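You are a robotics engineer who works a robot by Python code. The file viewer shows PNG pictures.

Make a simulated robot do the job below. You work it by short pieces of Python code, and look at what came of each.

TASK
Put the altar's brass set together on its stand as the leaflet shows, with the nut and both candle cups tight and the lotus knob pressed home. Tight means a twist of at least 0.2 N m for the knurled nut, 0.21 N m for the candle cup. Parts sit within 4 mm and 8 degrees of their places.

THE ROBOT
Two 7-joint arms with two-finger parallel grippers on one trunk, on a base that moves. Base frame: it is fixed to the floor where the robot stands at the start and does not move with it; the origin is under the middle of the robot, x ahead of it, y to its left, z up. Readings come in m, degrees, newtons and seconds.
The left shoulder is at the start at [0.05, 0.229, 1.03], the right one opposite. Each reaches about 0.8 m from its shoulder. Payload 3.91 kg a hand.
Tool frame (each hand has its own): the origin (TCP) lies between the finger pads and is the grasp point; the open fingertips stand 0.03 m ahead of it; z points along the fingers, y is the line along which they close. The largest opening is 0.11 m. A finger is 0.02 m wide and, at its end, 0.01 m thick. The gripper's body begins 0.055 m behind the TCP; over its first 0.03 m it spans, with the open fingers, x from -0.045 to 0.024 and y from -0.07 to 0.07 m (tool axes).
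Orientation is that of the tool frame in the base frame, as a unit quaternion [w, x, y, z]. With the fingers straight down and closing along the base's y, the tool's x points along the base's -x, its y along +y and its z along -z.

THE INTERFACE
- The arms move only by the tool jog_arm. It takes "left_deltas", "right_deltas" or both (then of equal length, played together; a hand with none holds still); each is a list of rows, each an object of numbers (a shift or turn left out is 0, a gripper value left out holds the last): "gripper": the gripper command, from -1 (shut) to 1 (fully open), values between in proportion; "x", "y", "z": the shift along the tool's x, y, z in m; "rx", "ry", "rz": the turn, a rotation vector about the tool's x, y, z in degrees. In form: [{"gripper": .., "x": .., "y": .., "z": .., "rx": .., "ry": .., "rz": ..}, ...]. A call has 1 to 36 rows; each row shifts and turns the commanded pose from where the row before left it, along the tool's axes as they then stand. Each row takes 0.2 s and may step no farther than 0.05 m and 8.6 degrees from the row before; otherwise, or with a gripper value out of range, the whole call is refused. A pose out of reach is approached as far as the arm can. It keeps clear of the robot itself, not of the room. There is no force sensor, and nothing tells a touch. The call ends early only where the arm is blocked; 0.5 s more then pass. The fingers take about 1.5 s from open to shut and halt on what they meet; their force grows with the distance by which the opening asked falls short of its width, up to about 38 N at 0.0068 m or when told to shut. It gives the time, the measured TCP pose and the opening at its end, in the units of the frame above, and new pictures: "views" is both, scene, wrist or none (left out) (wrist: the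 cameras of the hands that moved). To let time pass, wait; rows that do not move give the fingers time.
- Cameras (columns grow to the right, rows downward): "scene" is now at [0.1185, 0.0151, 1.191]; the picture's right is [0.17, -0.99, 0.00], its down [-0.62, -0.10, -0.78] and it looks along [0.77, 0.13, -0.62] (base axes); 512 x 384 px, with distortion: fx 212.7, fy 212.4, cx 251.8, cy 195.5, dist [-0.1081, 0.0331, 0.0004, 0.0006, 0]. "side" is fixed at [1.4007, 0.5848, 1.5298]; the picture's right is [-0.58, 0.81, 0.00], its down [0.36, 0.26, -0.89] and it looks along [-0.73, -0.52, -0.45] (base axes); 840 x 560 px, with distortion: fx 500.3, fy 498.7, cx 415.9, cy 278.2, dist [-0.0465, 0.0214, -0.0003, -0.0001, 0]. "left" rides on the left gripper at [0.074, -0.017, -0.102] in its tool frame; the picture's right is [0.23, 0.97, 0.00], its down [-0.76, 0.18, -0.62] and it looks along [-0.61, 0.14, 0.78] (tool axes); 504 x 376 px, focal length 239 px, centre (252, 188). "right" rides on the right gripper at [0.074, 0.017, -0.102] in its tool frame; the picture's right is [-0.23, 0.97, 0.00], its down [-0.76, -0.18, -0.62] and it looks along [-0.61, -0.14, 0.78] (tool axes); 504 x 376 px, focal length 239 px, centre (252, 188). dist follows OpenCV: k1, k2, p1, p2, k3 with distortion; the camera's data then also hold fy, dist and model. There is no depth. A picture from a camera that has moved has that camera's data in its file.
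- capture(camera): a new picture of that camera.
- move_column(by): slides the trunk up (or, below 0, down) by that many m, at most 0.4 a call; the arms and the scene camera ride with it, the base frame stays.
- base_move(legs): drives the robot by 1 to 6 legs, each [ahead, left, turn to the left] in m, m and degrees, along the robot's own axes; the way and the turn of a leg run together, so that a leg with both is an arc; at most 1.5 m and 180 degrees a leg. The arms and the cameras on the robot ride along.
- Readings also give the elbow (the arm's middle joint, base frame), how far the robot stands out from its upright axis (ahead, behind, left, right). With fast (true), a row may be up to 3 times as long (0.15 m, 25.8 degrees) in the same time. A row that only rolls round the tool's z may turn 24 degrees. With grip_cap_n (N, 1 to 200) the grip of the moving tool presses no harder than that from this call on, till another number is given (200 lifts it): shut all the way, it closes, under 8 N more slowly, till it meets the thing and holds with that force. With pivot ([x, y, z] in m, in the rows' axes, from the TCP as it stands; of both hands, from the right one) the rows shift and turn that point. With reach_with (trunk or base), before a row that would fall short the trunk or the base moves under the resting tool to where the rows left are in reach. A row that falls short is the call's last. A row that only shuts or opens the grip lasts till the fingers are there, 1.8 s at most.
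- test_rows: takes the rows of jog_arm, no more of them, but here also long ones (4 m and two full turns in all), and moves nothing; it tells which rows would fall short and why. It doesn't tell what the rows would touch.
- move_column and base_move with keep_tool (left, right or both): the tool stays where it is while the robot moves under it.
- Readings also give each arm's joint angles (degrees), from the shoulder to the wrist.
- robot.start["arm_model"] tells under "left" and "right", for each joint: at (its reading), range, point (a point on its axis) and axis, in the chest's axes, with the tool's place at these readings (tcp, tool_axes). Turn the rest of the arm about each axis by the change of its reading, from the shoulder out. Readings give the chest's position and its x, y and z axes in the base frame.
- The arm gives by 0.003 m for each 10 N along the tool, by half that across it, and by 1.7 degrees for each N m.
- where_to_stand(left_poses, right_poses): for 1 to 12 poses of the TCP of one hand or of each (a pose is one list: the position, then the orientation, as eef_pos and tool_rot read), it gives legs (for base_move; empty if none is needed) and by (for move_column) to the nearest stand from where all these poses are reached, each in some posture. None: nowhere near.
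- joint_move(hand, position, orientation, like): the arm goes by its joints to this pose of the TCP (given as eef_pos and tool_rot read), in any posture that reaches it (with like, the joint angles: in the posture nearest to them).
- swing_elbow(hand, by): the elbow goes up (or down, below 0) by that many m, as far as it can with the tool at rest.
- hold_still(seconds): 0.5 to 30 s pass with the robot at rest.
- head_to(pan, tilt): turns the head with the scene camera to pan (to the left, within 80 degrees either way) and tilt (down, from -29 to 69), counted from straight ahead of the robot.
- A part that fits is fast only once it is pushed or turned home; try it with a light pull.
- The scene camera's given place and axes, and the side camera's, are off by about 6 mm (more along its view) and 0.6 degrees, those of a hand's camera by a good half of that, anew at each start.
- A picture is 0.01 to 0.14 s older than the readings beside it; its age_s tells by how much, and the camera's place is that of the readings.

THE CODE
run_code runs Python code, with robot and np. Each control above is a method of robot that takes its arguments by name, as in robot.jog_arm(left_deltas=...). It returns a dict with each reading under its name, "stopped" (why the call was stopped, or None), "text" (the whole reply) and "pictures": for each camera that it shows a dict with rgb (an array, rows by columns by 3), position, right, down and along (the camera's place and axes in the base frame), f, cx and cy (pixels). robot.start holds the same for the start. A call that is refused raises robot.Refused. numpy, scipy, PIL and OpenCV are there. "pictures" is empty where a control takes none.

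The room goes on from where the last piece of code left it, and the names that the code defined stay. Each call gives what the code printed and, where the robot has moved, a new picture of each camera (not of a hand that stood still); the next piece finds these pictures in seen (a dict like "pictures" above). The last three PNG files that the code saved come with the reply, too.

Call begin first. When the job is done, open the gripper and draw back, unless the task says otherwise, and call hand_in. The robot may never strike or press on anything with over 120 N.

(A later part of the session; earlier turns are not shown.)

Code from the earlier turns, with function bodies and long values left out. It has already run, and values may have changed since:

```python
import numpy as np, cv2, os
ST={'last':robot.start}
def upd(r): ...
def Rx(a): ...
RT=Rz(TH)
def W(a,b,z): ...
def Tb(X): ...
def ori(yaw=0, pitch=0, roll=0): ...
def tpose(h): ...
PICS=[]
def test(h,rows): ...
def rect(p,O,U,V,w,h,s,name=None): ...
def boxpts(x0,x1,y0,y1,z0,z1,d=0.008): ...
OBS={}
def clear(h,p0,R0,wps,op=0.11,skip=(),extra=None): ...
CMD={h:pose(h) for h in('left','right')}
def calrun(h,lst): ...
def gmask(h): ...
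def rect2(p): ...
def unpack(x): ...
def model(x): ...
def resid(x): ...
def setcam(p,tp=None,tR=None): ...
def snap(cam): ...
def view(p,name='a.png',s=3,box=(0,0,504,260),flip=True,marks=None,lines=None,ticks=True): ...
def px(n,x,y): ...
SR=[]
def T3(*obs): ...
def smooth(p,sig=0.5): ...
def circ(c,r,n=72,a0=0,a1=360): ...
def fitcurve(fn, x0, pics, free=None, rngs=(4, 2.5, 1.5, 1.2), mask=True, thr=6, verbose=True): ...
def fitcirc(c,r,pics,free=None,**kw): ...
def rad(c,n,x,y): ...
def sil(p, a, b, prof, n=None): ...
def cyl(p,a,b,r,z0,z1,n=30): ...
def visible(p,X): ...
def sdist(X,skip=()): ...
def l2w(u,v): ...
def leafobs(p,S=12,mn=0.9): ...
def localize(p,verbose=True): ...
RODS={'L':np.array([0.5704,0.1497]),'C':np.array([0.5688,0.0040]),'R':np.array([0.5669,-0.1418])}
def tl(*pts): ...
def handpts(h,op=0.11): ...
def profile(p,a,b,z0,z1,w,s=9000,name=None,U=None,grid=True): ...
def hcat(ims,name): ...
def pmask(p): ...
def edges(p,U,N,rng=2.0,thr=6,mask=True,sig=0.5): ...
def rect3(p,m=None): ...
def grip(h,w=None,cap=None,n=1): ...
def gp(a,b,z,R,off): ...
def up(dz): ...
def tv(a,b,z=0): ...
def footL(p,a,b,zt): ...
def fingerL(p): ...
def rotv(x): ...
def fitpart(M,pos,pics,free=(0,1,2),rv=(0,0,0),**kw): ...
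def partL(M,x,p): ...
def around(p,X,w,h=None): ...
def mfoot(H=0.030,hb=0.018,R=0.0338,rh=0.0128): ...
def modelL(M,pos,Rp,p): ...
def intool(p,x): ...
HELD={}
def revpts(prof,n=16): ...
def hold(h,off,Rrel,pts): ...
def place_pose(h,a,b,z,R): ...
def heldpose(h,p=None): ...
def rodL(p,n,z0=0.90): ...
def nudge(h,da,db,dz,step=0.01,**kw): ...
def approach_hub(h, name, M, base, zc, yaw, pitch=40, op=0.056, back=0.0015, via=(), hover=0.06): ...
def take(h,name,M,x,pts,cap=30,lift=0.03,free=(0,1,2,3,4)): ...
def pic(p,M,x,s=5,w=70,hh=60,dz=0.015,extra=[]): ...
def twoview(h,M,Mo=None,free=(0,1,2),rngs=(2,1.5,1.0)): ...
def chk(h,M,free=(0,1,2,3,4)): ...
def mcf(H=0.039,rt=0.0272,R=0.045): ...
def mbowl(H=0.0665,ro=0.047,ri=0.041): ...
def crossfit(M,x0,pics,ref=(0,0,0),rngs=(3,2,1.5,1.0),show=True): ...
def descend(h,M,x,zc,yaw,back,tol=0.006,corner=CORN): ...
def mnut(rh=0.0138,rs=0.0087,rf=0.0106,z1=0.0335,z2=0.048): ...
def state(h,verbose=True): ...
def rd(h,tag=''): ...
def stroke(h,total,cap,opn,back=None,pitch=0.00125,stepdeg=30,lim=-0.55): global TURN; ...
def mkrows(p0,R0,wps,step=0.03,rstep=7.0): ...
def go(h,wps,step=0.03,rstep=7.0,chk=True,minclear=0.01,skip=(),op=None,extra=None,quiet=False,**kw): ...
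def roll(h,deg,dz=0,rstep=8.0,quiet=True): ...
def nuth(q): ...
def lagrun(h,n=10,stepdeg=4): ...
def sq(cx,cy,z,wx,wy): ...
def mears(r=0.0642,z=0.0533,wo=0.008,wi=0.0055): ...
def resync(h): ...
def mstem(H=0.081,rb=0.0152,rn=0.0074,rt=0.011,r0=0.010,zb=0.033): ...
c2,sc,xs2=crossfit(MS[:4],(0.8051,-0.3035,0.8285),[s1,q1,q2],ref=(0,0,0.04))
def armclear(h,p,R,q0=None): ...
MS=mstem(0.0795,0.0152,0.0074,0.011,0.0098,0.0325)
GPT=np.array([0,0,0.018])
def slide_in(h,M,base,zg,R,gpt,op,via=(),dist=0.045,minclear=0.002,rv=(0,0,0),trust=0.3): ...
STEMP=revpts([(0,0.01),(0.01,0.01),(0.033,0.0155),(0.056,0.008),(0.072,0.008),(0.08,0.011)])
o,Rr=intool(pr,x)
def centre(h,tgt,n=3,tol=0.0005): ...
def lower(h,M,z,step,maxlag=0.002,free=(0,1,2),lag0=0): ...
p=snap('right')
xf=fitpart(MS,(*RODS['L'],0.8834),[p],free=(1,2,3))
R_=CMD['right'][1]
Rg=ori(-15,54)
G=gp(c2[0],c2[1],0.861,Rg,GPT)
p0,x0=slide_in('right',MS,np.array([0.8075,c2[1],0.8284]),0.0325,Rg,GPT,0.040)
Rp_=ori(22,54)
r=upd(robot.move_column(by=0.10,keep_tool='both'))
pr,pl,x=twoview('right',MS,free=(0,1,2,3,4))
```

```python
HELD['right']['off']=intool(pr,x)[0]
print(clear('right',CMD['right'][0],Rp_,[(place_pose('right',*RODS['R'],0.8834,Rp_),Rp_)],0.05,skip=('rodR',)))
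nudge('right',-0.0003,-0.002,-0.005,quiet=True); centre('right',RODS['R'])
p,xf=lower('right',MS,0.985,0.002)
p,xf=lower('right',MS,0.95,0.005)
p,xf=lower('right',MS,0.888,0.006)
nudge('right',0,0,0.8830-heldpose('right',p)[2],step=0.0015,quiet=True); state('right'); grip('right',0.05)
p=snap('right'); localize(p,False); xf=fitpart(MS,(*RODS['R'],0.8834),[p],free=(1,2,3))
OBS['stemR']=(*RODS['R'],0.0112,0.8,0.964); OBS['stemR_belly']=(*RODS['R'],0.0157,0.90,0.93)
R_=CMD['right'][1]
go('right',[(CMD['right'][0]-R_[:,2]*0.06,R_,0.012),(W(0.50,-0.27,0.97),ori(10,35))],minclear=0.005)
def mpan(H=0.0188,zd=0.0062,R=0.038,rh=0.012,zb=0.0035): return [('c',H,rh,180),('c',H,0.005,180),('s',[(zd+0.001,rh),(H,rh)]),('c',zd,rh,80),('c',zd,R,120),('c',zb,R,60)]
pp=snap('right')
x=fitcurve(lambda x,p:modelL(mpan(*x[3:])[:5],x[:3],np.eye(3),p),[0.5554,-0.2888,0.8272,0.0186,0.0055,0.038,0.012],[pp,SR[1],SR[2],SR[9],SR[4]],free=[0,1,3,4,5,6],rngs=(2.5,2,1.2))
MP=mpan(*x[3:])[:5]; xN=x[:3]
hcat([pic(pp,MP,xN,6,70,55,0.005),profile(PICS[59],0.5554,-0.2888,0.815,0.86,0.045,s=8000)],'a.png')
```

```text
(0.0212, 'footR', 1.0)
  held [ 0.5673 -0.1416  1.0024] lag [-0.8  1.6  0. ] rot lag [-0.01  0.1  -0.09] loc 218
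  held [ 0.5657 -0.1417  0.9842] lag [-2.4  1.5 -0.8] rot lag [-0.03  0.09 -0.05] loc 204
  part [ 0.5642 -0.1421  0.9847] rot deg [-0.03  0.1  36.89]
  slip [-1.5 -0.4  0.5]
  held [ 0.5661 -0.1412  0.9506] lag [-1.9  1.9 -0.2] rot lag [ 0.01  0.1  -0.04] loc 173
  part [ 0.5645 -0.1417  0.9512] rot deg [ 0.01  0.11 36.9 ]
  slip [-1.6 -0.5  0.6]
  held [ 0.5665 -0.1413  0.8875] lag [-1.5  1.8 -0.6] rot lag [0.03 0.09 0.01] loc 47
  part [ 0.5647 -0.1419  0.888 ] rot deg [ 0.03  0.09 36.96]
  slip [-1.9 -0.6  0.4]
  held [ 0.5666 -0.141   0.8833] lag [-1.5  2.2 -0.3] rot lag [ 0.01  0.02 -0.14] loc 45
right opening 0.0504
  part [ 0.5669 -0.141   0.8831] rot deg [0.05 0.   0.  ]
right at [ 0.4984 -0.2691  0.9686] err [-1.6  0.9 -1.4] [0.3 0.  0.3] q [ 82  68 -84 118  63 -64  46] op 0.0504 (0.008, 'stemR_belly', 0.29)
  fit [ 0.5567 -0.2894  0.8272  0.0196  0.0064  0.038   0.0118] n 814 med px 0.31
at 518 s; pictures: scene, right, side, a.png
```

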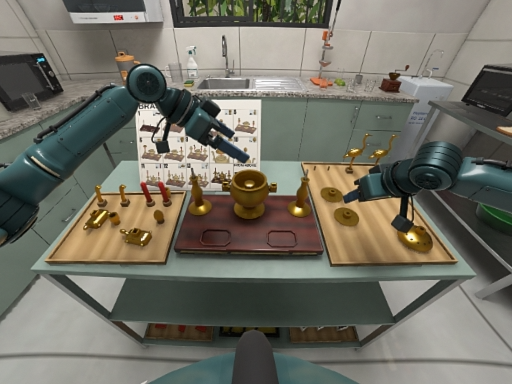

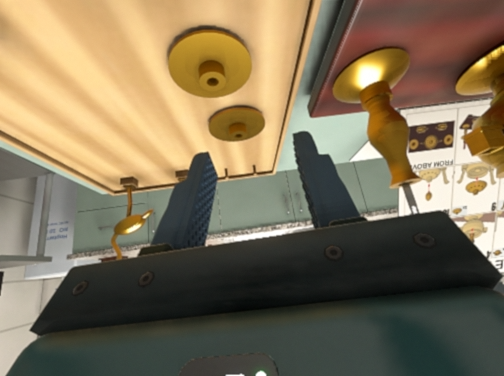

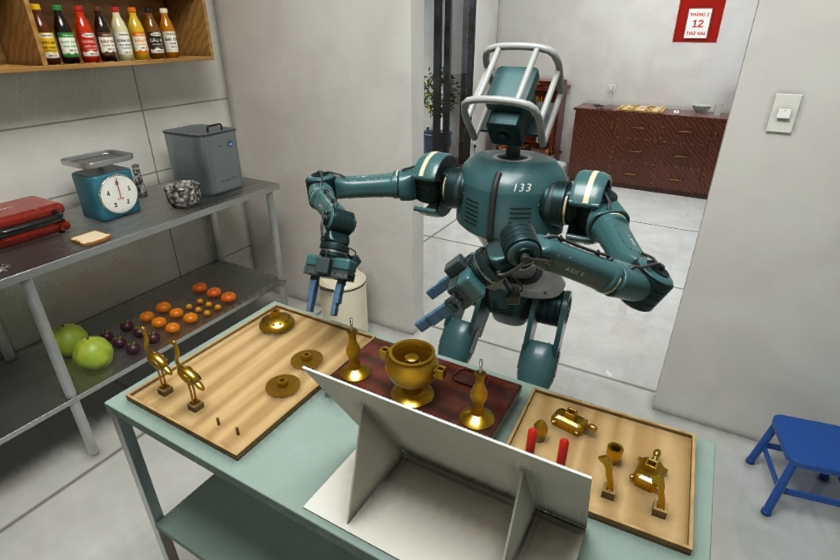

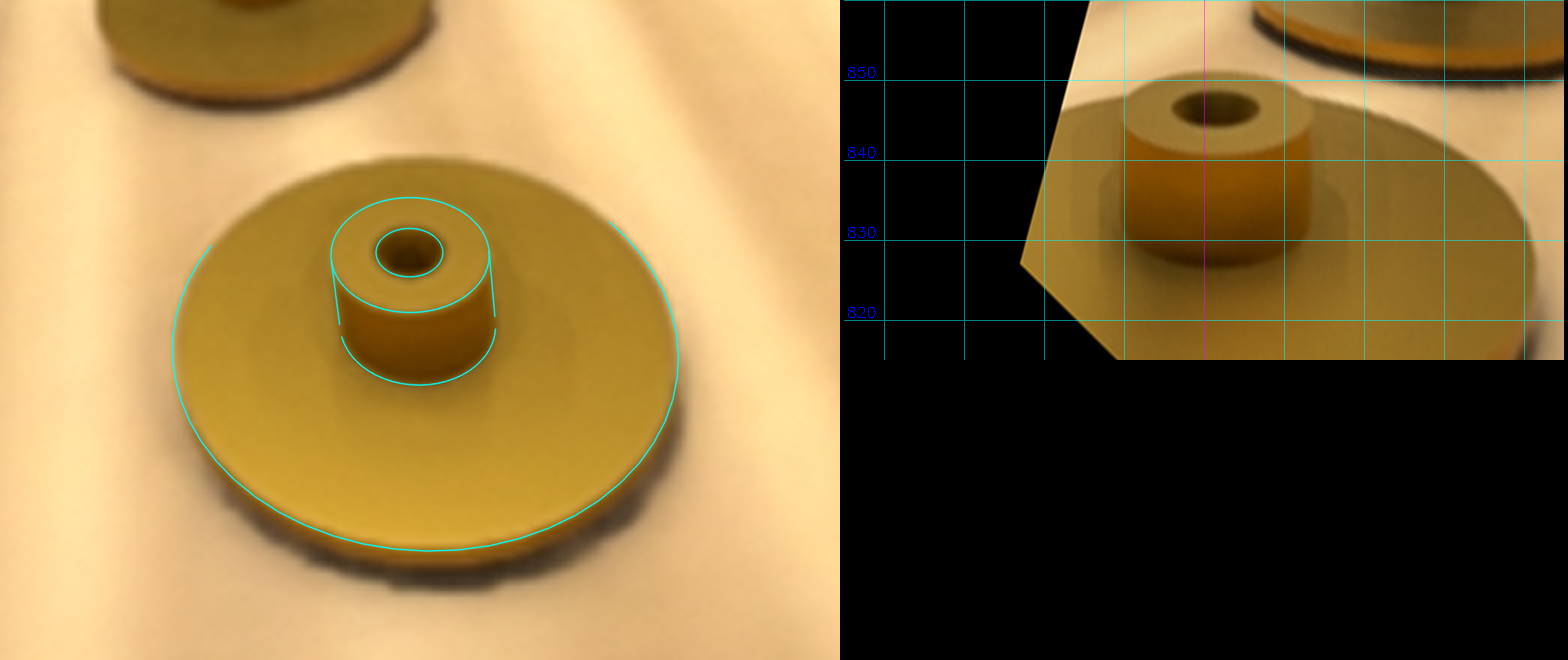

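```python
CMD['right']=(CMD['right'][0]+tv(-0.0014,0.0013,-0.0006),RT@Rx(0.15)@RT.T@CMD['right'][1])
PANP=revpts([(0,0.02),(0.002,0.038),(0.006,0.038),(0.007,0.012),(0.019,0.012)])
go('left',[(W(0.555,0.16,1.09),ori(-78,48)),(W(0.56,0.30,1.07),ori(-80,48))])
p0,x0=approach_hub('right','panN',MP,(0.5558,-0.289,0.8265),0.0083,0,pitch=35,op=0.05,back=0.003)
p2,x2=take('right','panN',MP,x0,PANP,cap=30)
Rp_=ori(25,35)
go('right',[(CMD['right'][0]+up(0.17),CMD['right'][1]),(place_pose('right',0.55,-0.05,1.03,Rp_),Rp_),(place_pose('right',*RODS['L'],1.03,Rp_),Rp_),(place_pose('right',*RODS['L'],1.008,Rp_),Rp_,0.01)],extra=HELD['right']['ex'])
MPo=[('c',0.0064,0.038,180),MP[2]]
pr,pl,x=twoview('right',MP,MPo)
hcat([pic(pr,MP,x,5,75,60,0.0,rodL(pr,'L')),pic(pl,MPo,x,8,42,35,0.0,rodL(pl,'L'))],'a.png')
```

```text
left at [0.5585 0.298  1.0692] err [-1.5 -2.  -0.8] [-0.2 -0.1  0.5] q [ 73  50 -47  67 112 -92 -61] op 0.1101 (0.0757, 'rodL', 0.85)
right at [ 0.5434 -0.2881  0.8722] err [-0.4  0.9 -0.9] [ 0.1 -0.  -0.1] q [ 73  59 -88 104  49 -58  57] op 0.0504 (0.0088, 'panN_b', 2.0)
  part [ 0.557  -0.29    0.8272] rot deg [0. 0. 0.]
  seen [ 1.7 -2.  -6.4] prior [ 0. -0. -8.]
right at [ 0.5438 -0.2896  0.8664] err [-0.8  1.3 -0.4] [ 0.1 -0.  -0.1] q [ 72  59 -88 104  49 -57  57] op 0.0504 (0.0024, 'panN_b', 1.0)
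  part [ 0.5571 -0.2894  0.8272] rot deg [0. 0. 0.]
  corner rel base [-4.3 -0.2  8.9]
right opening 0.0232
right at [ 0.5429 -0.291   0.8959] err [-1.6 -0.1 -0.9] [0.2 0.2 0. ] q [ 75  60 -86 106  52 -60  55] op 0.023 
  part [ 0.556  -0.2914  0.8567] rot deg [-0.08  0.43  0.  ]
  off [ 0.0116 -0.0005  0.0397]
right at [0.5566 0.1448 1.048 ] err [-1.6  0.2  0.9] [ 0.  -0.   0.3] q [ 95  -5 -83  68  65 -75  50] op 0.023 (0.0121, 'rodL', 4.0)
  loc 171 n 160 d mm [0.22 0.01 0.19] deg [0.04 0.   0.02] sd [0.08 0.08 0.11] res 0.04 true-cmd [-1.34  0.24  1.08]
  loc 172 n 201 d mm [1.34 1.42 0.27] deg [-0.03 -0.04  0.08] sd [0.07 0.05 0.07] res 0.04 true-cmd [ 0.12 -0.94 -0.39]
  held [0.569  0.15   1.0091] [ 0.06 -0.02 25.28]
  2view [0.5687 0.1498 1.0093] [ 0.06 -0.02 25.28]
at 531 s; pictures: scene, right, left, side, a.png
```

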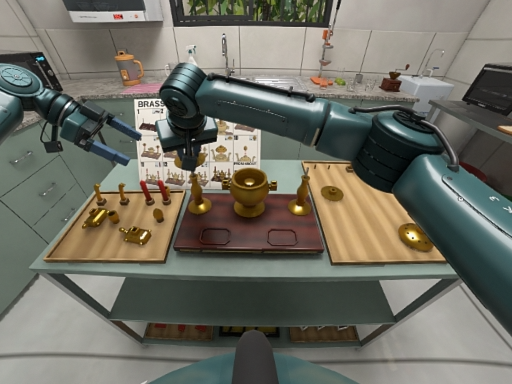

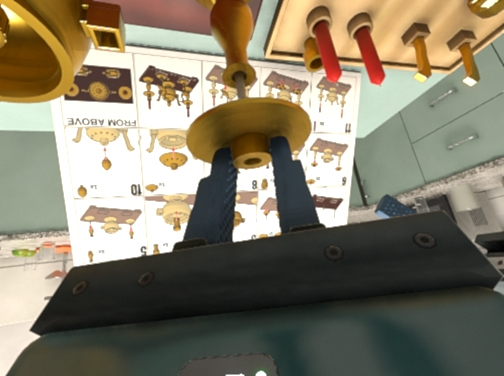

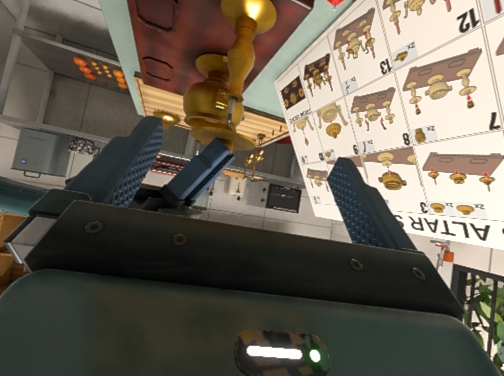

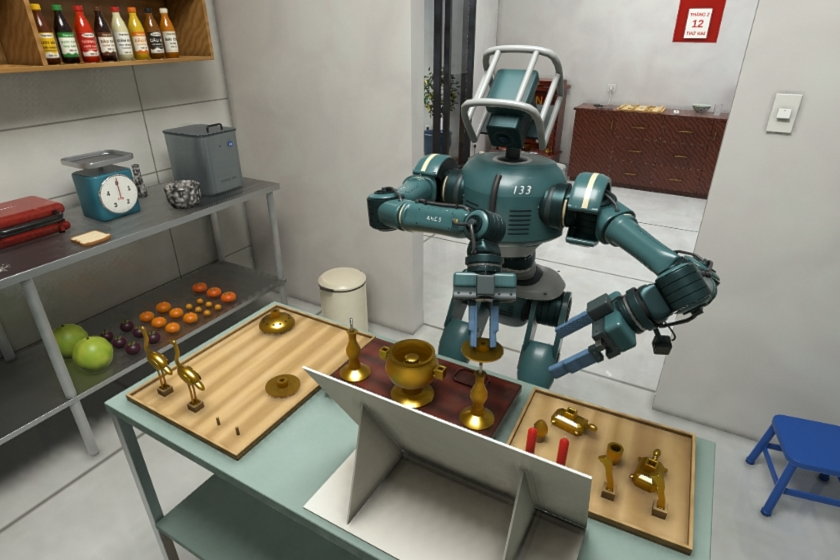

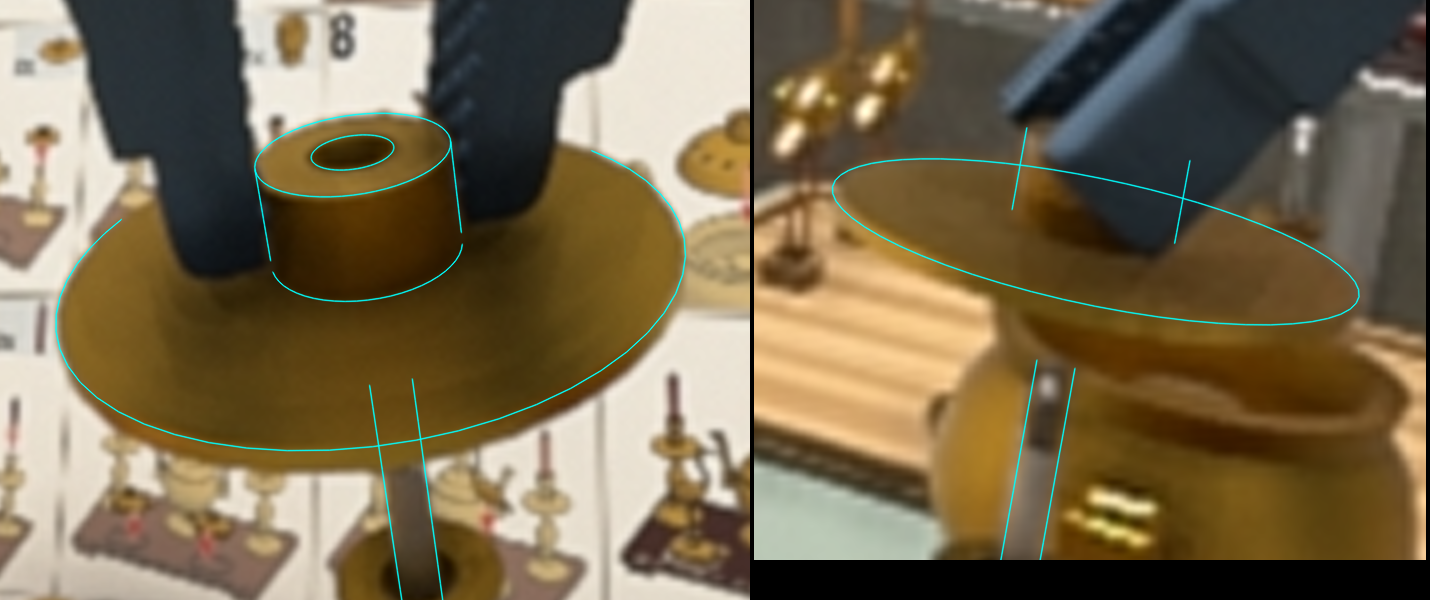

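```python
HELD['right']['off']=intool(pr,x)[0]
nudge('right',0.002,0,-0.006,quiet=True); centre('right',RODS['L'])
p,xf=lower('right',MP,0.985,0.002)
p,xf=lower('right',MP,0.967,0.004)
def seat(h,z,extra=0.001):
    p,x,lag,dr=state(h,False); nudge(h,0,0,z-extra-x[2],step=0.0012,quiet=True); return state(h)
seat('right',0.9625); grip('right',0.05)
p=snap('right'); localize(p,False); xf=fitpart(MP,(*RODS['L'],0.9625),[p],free=(0,1,2,3,4))
im=pic(p,MP,xf,5,75,60,0.0,rodL(p,'L'))
OBS['panL']=(*RODS['L'],0.012,0.96,0.9825); OBS['panL_d']=(*RODS['L'],0.0385,0.963,0.969)
R_=CMD['right'][1]
go('right',[(CMD['right'][0]-R_[:,2]*0.06,R_,0.012),(W(0.50,0.05,1.08),R_),(W(0.56,-0.28,1.06),ori(5,35))],minclear=0.001)
go('left',[(W(0.555,0.17,1.09),ori(-75,48)),(W(0.555,0.05,1.08),ori(-72,48))])
p0,x0=approach_hub('right','panF',MP,(0.6590,-0.2724,0.8265),0.0083,5,pitch=35,op=0.05,back=0.003)
hcat([im,pic(p0,MP,x0,5,75,60,0.0)],'a.png')
```

```text
held [0.5704 0.1499 1.0027] lag [-1.6  0.3  0.6] rot lag [ 0.06 -0.05  0.28] loc 155
  held [0.5712 0.1491 0.9849] lag [-0.7 -0.5  0.4] rot lag [ 0.08 -0.01  0.28] loc 136
  part [0.5717 0.1493 0.9846] rot deg [ 0.05 -0.02 25.27]
  slip [ 0.4  0.2 -0.2]
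  held [0.5714 0.1494 0.9672] lag [-0.5 -0.2  0.6] rot lag [ 0.1  -0.03  0.28] loc 116
  part [0.572  0.1496 0.9669] rot deg [ 0.07 -0.04 25.27]
  slip [ 0.6  0.2 -0.3]
  held [0.5709 0.1493 0.9635] lag [-1.1 -0.3  2.6] rot lag [ 0.15 -0.1   0.26] loc 107
right opening 0.0499
  part [0.572  0.1496 0.9632] rot deg [ 0.19 -0.02  0.  ]
Traceback (most recent call last):
  File "code72", line 13, in <module>
    go('right',[(CMD['right'][0]-R_[:,2]*0.06,R_,0.012),(W(0.50,0.05,1.08),R_),(W(0.56,-0.28,1.06),ori(5,35))],minclear=0.001)
    ~~^^^^^^^^^^^^^^^^^^^^^^^^^^^^^^^^^^^^^^^^^^^^^^^^^^^^^^^^^^^^^^^^^^^^^^^^^^^^^^^^^^^^^^^^^^^^^^^^^^^^^^^^^^^^^^^^^^^^^^^^
  File "code61", line 19, in go
    if c[0]<minclear: raise RuntimeError('clearance %s'%(c,))
                      ^^^^^^^^^^^^^^^^^^^^^^^^^^^^^^^^^^^^^^^
RuntimeError: clearance (0.0004, 'panL_d', 0.0)
at 538 s; pictures: scene, right, side
```

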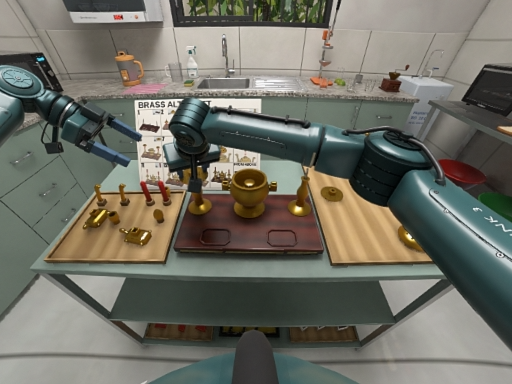

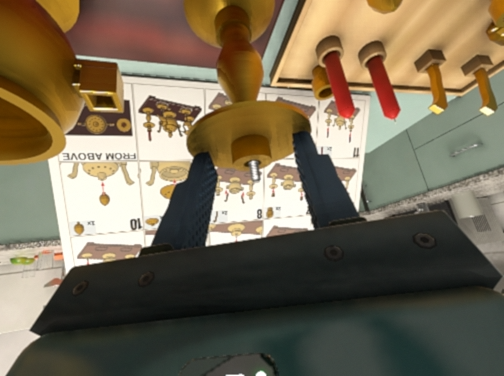

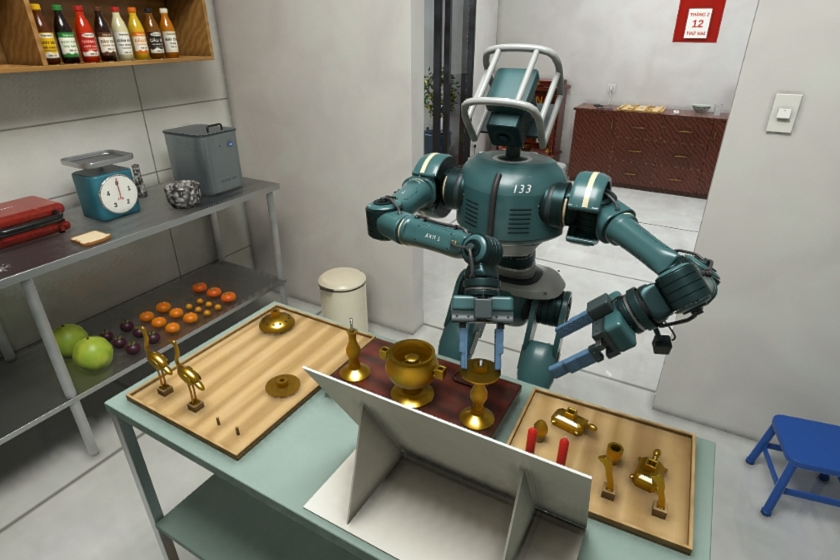

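```python
R_=CMD['right'][1]
go('right',[(CMD['right'][0]+up(0.008),R_,0.004)],minclear=None,quiet=True)
go('right',[(CMD['right'][0]-R_[:,2]*0.06,R_,0.012),(W(0.50,0.05,1.08),R_),(W(0.56,-0.28,1.06),ori(5,35))],minclear=0.004)
go('left',[(W(0.555,0.17,1.09),ori(-75,48)),(W(0.555,0.05,1.08),ori(-72,48))])
p0,x0=approach_hub('right','panF',MP,(0.6590,-0.2724,0.8265),0.0083,5,pitch=35,op=0.05,back=0.003)
p2,x2=take('right','panF',MP,x0,PANP,cap=30)
Rp_=ori(25,35)
go('right',[(CMD['right'][0]+tv(-0.02,0,0.17),CMD['right'][1]),(place_pose('right',*RODS['R'],1.03,Rp_),Rp_),(place_pose('right',*RODS['R'],1.008,Rp_),Rp_,0.01)],extra=HELD['right']['ex'])
pr,pl,x=twoview('right',MP,MPo)
hcat([pic(pr,MP,x,5,75,60,0.0,rodL(pr,'R')),pic(pl,MPo,x,8,42,35,0.0,rodL(pl,'R'))],'a.png')
```

```text
right at [ 0.5589 -0.2784  1.0591] err [-1.1  1.6 -0.9] [ 0.3 -0.1  0.2] q [ 91  58 -77 102  71 -76  40] op 0.05 (0.0085, 'panL_d', 0.0)
left at [0.554 0.048 1.08 ] err [-1.  -1.9  0. ] [0.1 0.2 0.1] q [ 78  32 -57  87  94 -70 -22] op 0.1101 (0.0748, 'rodL', 1.2)
right at [ 0.6472 -0.2727  0.8724] err [ 0.1  0.7 -0.7] [ 0.2 -0.2  0.2] q [ 76  44 -85  77  61 -52  36] op 0.05 (0.0088, 'panF_b', 2.0)
  part [ 0.6584 -0.272   0.826 ] rot deg [0. 0. 0.]
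  seen [-0.9 -0.4 -7.9] prior [-0.1  0.  -8. ]
Traceback (most recent call last):
  File "code73", line 6, in <module>
    p0,x0=approach_hub('right','panF',MP,(0.6590,-0.2724,0.8265),0.0083,5,pitch=35,op=0.05,back=0.003)
          ~~~~~~~~~~~~^^^^^^^^^^^^^^^^^^^^^^^^^^^^^^^^^^^^^^^^^^^^^^^^^^^^^^^^^^^^^^^^^^^^^^^^^^^^^^^^
  File "code37", line 13, in approach_hub
    nudge(h,*d,step=0.004,minclear=0.001)
    ~~~~~^^^^^^^^^^^^^^^^^^^^^^^^^^^^^^^^
  File "code34", line 8, in nudge
    return go(h,[(CMD[h][0]+tv(da,db,dz),CMD[h][1])],step=step,**kw)
  File "code61", line 19, in go
    if c[0]<minclear: raise RuntimeError('clearance %s'%(c,))
                      ^^^^^^^^^^^^^^^^^^^^^^^^^^^^^^^^^^^^^^^
RuntimeError: clearance (0.0009, 'panF_b', 1.0)
at 549 s; pictures: scene, right, left, side
```

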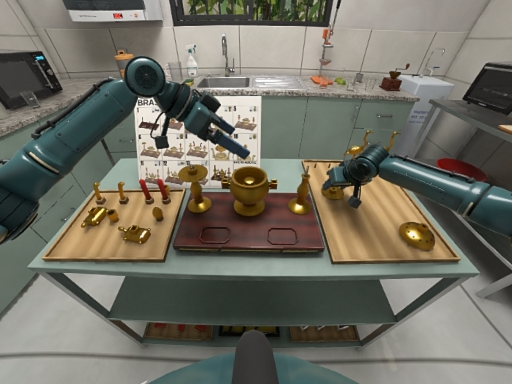

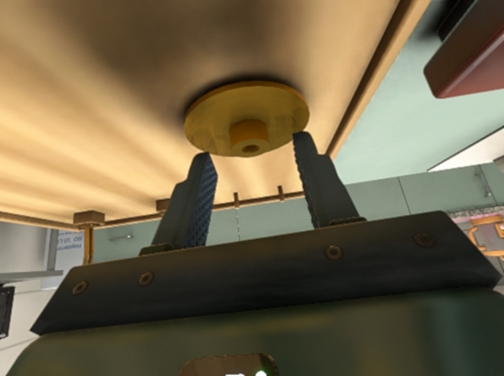

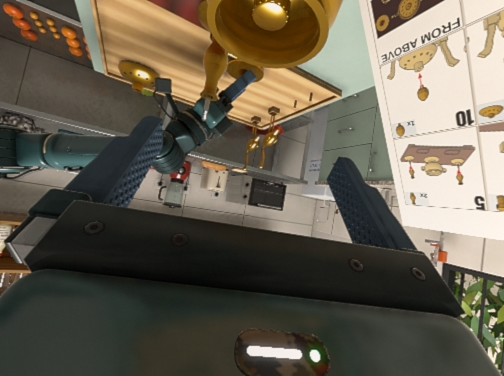

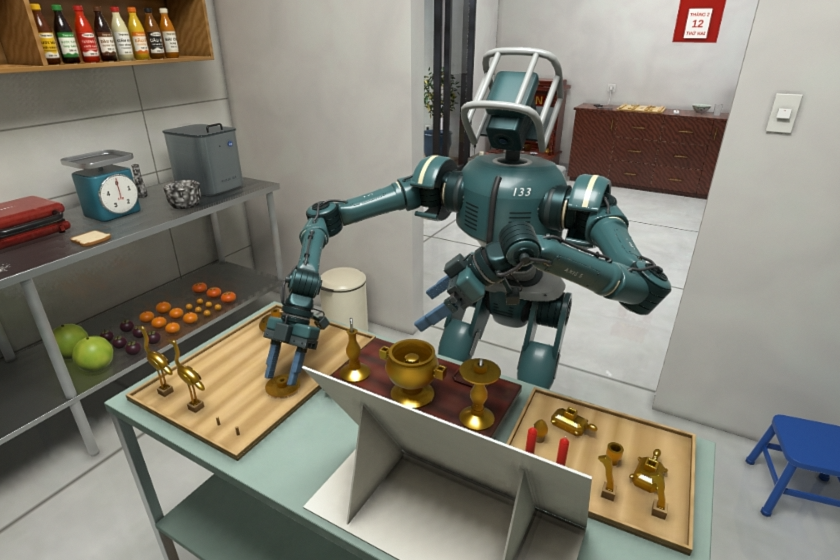

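```python
p0,x0=descend('right',MP,np.array([0.6584,-0.272,0.826]),0.009,5,0.0035)
p2,x2=take('right','panF',MP,x0,PANP,cap=30)
Rp_=ori(25,35)
go('right',[(CMD['right'][0]+tv(-0.02,0,0.17),CMD['right'][1]),(place_pose('right',*RODS['R'],1.03,Rp_),Rp_),(place_pose('right',*RODS['R'],1.008,Rp_),Rp_,0.01)],extra=HELD['right']['ex'])
pr,pl,x=twoview('right',MP,MPo)
hcat([pic(pr,MP,x,5,75,60,0.0,rodL(pr,'R')),pic(pl,MPo,x,8,42,35,0.0,rodL(pl,'R'))],'a.png')
```

```text
part [ 0.6584 -0.272   0.8259] rot deg [0. 0. 0.]
  d [-1.3 -0.5 -7.2]
right at [ 0.6451 -0.2732  0.8734] err [-0.7  0.7  0.3] [ 0.3 -0.2  0.2] q [ 75  44 -85  77  61 -52  36] op 0.05 
right at [ 0.6453 -0.2731  0.8676] err [-0.5  0.8  1.7] [ 0.3 -0.2  0.2] q [ 75  44 -85  77  61 -52  36] op 0.05 
  part [ 0.6596 -0.2724  0.8247] rot deg [0. 0. 0.]
  corner rel base [-5.3  0.3 12.6]
right opening 0.023
right at [ 0.6462 -0.2736  0.897 ] err [0.4 0.3 1. ] [ 0.3 -0.2  0.2] q [ 77  45 -84  78  62 -55  35] op 0.0229 
  part [ 0.661  -0.2724  0.8541] rot deg [ 0.59 -0.46  0.  ]
  off [ 0.0126 -0.0004  0.0436]
right at [ 0.5526 -0.1469  1.0512] err [-0.9  0.8  0.2] [ 0.  -0.1 -0. ] q [ 90  44 -77 103  74 -73  34] op 0.0229 (0.0121, 'rodR', 3.0)
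  loc 185 n 196 d mm [0.19 0.54 0.41] deg [-0.01  0.01 -0.02] sd [0.15 0.07 0.13] res 0.05 true-cmd [-0.69  1.35  0.64]
  loc 186 n 55 d mm [1.21 0.24 1.84] deg [-0.04 -0.05  0.11] sd [0.12 0.22 0.17] res 0.04 true-cmd [ 0.96 -0.77  0.38]
  held [ 0.5663 -0.1405  1.0086] [-0.05 -0.1  19.94]
  2view [ 0.5648 -0.1413  1.0102] [-0.05 -0.1  19.94]
at 556 s; pictures: scene, right, side, a.png
```

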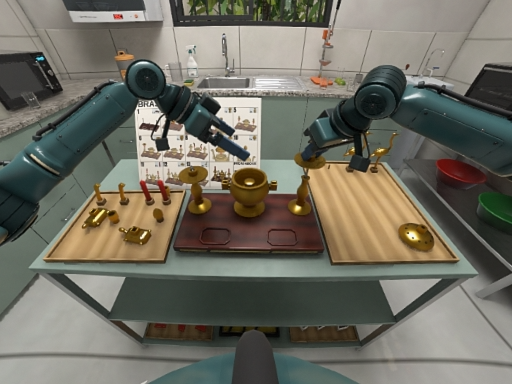

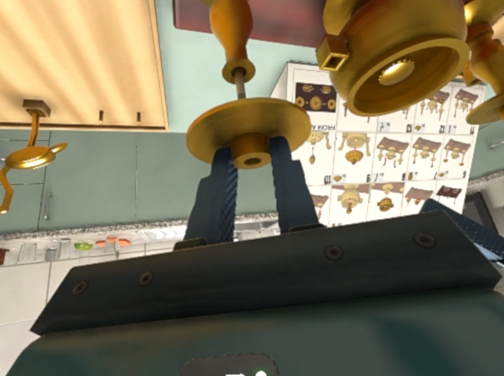

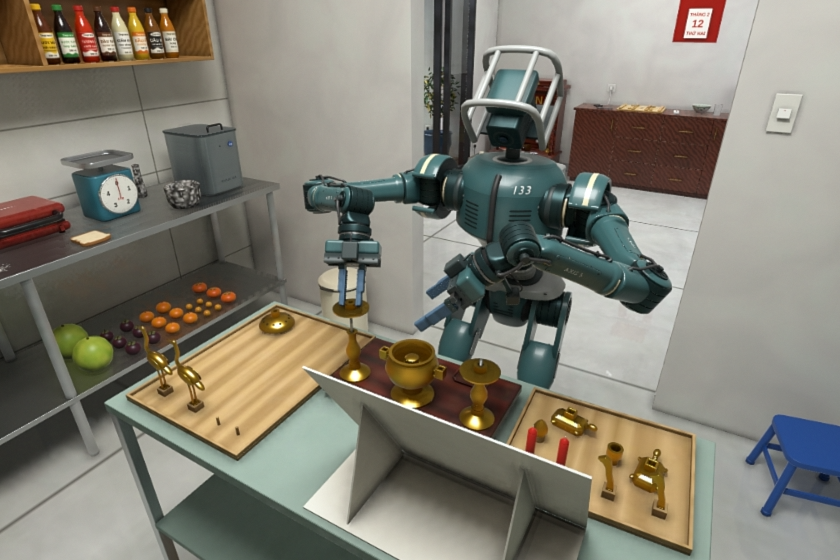

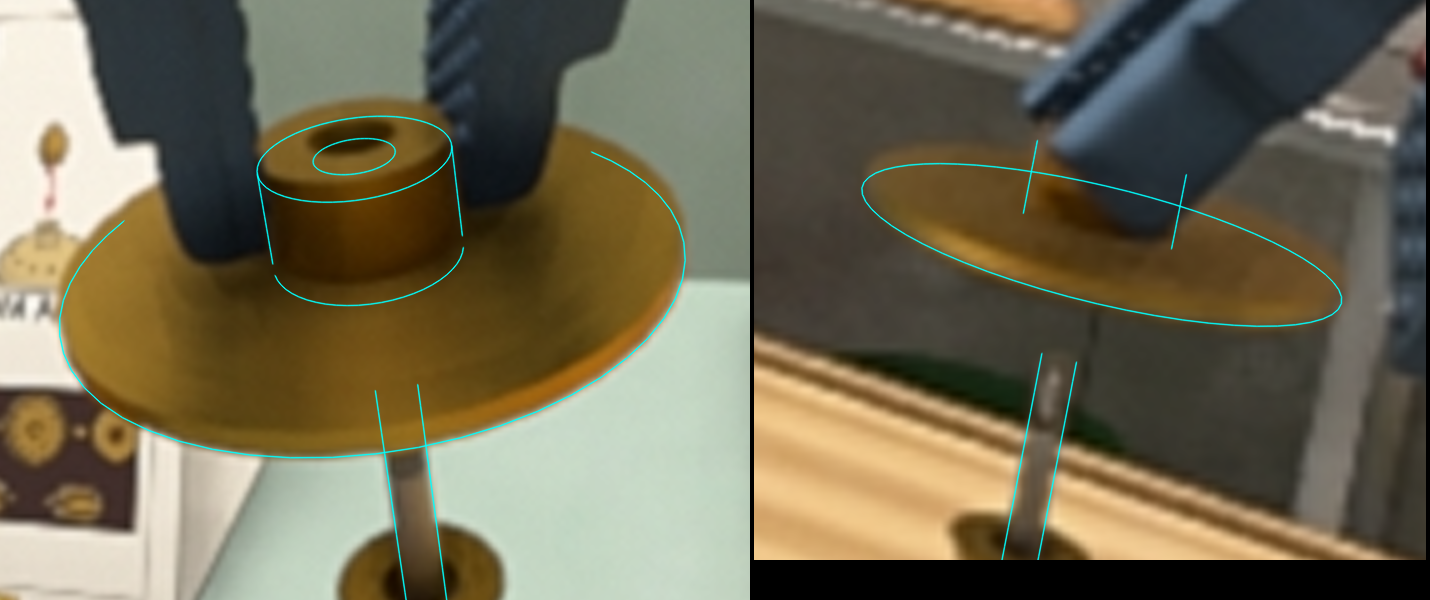

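```python
MP2=MP+[('c',0.0037,0.038,55)]
HELD['right']['off']=intool(pr,x[:3]+up(0.0025))[0]
pr,pl,x=twoview('right',MP2,MPo,rngs=(1.5,1.2,1.0)); HELD['right']['off']=intool(pr,x)[0]; print(HELD['right']['off'])
im=[pic(pr,MP2,x,4,75,60,0.0,rodL(pr,'R')),pic(pl,MPo,x,7,42,35,0.0,rodL(pl,'R'))]
assert abs(x[2]-1.0127)<0.001
d=RODS['R']-x[:2]
nudge('right',d[0],d[1],-0.008,quiet=True); centre('right',RODS['R'])
p,xf=lower('right',MP2,0.985,0.002)
p,xf=lower('right',MP2,0.967,0.004)
seat('right',0.9632,0.0005); grip('right',0.05)
p=snap('right'); localize(p,False); xf=fitpart(MP2,(*RODS['R'],0.9632),[p],free=(0,1,2,3,4))
hcat(im+[pic(p,MP2,xf,4,75,60,0.0,rodL(p,'R'))],'a.png')
OBS['panR']=(*RODS['R'],0.012,0.96,0.9825); OBS['panR_d']=(*RODS['R'],0.0385,0.963,0.969)
R_=CMD['right'][1]
go('right',[(CMD['right'][0]+up(0.008),R_,0.004)],minclear=None,quiet=True)
go('right',[(CMD['right'][0]-R_[:,2]*0.06,R_,0.012),(W(0.50,-0.30,1.10),ori(40,40))],minclear=0.004)
```

```text
loc 187 n 195 d mm [0.17 0.53 0.42] deg [-0.01  0.   -0.02] sd [0.15 0.07 0.13] res 0.05 true-cmd [-0.71  1.34  0.65]
  loc 188 n 55 d mm [1.2  0.23 1.83] deg [-0.04 -0.05  0.11] sd [0.12 0.22 0.18] res 0.04 true-cmd [ 0.95 -0.77  0.38]
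  held [ 0.5647 -0.1413  1.0127] [-0.05 -0.1  19.94]
  2view [ 0.5648 -0.1414  1.0128] [-0.05 -0.1  19.94]
[ 0.0117 -0.0005  0.0393]
  held [ 0.566  -0.1427  1.0046] lag [-1.6  0.4  0.5] rot lag [-0.02  0.05 -0.04] loc 182
  held [ 0.5671 -0.1414  1.0049] lag [-1.4  0.9  0.8] rot lag [-0.04  0.02 -0.02] loc 182
  held [ 0.5681 -0.142   0.9842] lag [-0.5  0.3  0. ] rot lag [-0.07  0.06 -0.06] loc 150
  part [ 0.5686 -0.1417  0.9839] rot deg [-0.12  0.03 19.92]
  slip [ 0.5  0.3 -0.3]
  held [ 0.568  -0.1417  0.9686] lag [-0.5  0.6  1.6] rot lag [-0.05  0.05 -0.05] loc 117
  part [ 0.569  -0.1413  0.968 ] rot deg [-0.1   0.02 19.92]
  slip [ 1.   0.4 -0.6]
  held [ 0.5683 -0.1418  0.9643] lag [-0.4  0.5  3.1] rot lag [ 0.03 -0.18 -0.01] loc 110
right opening 0.0497
  part [ 0.5677 -0.1421  0.9635] rot deg [0.06 0.03 0.  ]
right at [ 0.4991 -0.2991  1.1019] err [-0.9  0.9  1.9] [ 0.  -0.2  0.1] q [ 86  72 -65 106  99 -71  -6] op 0.0499 (0.0087, 'panR_d', 0.0)
at 566 s; pictures: scene, right, side, a.png
```

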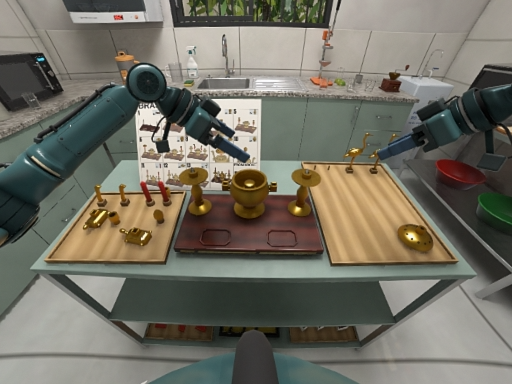

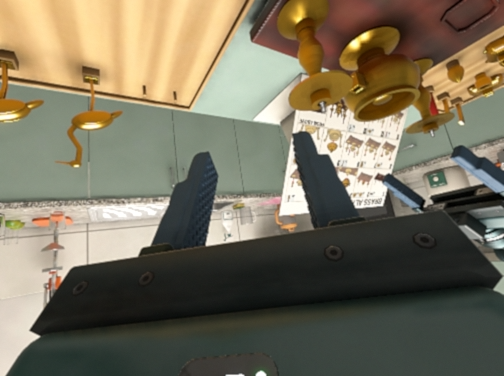

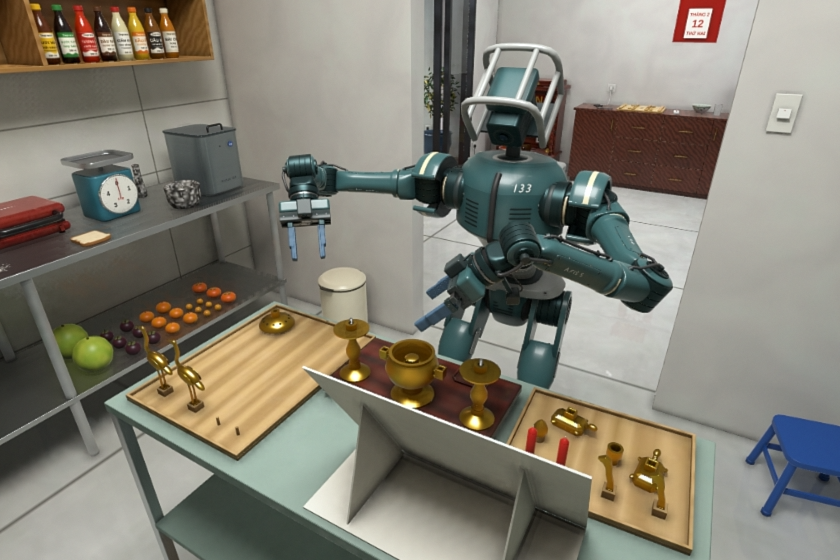

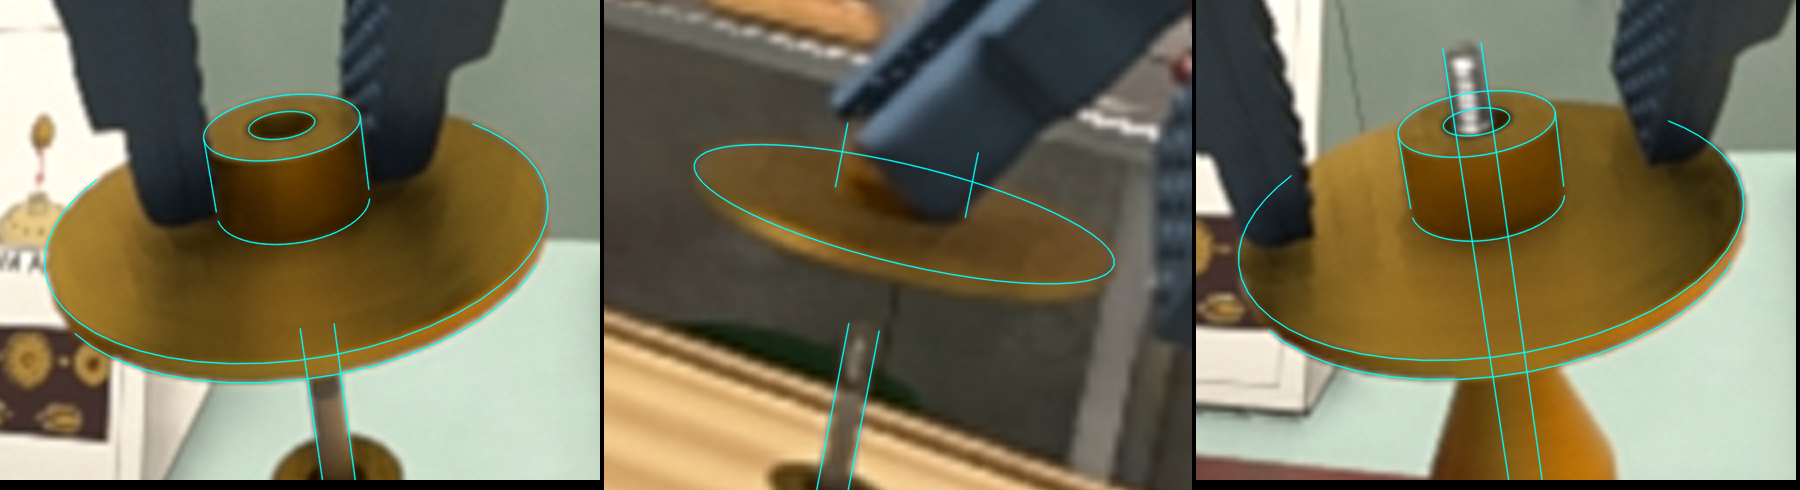

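```python
go('left',[(W(0.53,0.20,1.10),ori(-50,35)),(W(0.52,0.36,1.05),ori(0,15))])
r=upd(robot.swing_elbow(hand='left',by=0.14)); print(r['stopped'],r['left_joint angles'],Tb(r['left_elbow']),Tb(r['left_eef_pos'])-Tb(CMD['left'][0]),r['chest position'])
OBS.pop('nut',None)
go('left',[(W(0.585,0.33,0.985),ori(0,8))]); u1=snap('left'); localize(u1)
go('left',[(W(0.60,0.37,0.975),ori(-55,25))]); u2=snap('left'); localize(u2)
view(u1,'a.png',box=(130,0,400,170),s=4); view(u2,'b.png',box=(130,0,400,170),s=4);
```

```text
left at [0.5193 0.3583 1.0497] err [-0.7 -1.6 -0.3] [ 0.1 -0.3  0.2] q [ 83  60 -63  93  79 -98  30] op 0.1101 (0.0682, 'rodL', 0.53)
None [135.2, 54.6, -136.5, 92.7, 106.9, -68.9, 28.1] [0.191  0.4747 1.2654] [-0.0004 -0.0015 -0.    ] [0.1741, 0.0397, 1.1399]
left at [0.5854 0.3288 0.9844] err [ 0.4 -1.2 -0.6] [0.2 0.2 0.1] q [ 113   42 -124   71  109  -72   23] op 0.1101 (0.0323, 'cand2', 1.0)
  loc 198 n 49 d mm [-0.36 -0.8   0.19] deg [-0.1  -0.01  0.05] sd [0.16 0.15 0.16] res 0.03 true-cmd [ 0.04 -1.96 -0.41]
left at [0.5991 0.369  0.9752] err [-0.9 -1.   0.2] [ 0.1 -0.2 -0. ] q [ 101   52 -108   62  120  -68  -51] op 0.1101 (0.0324, 'cand2', 0.0)
  loc 199 n 99 d mm [ 0.09 -0.    0.81] deg [0.   0.01 0.11] sd [0.15 0.05 0.15] res 0.04 true-cmd [-0.85 -1.01  0.97]
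at 575 s; pictures: scene, left, side, a.png, b.png
```

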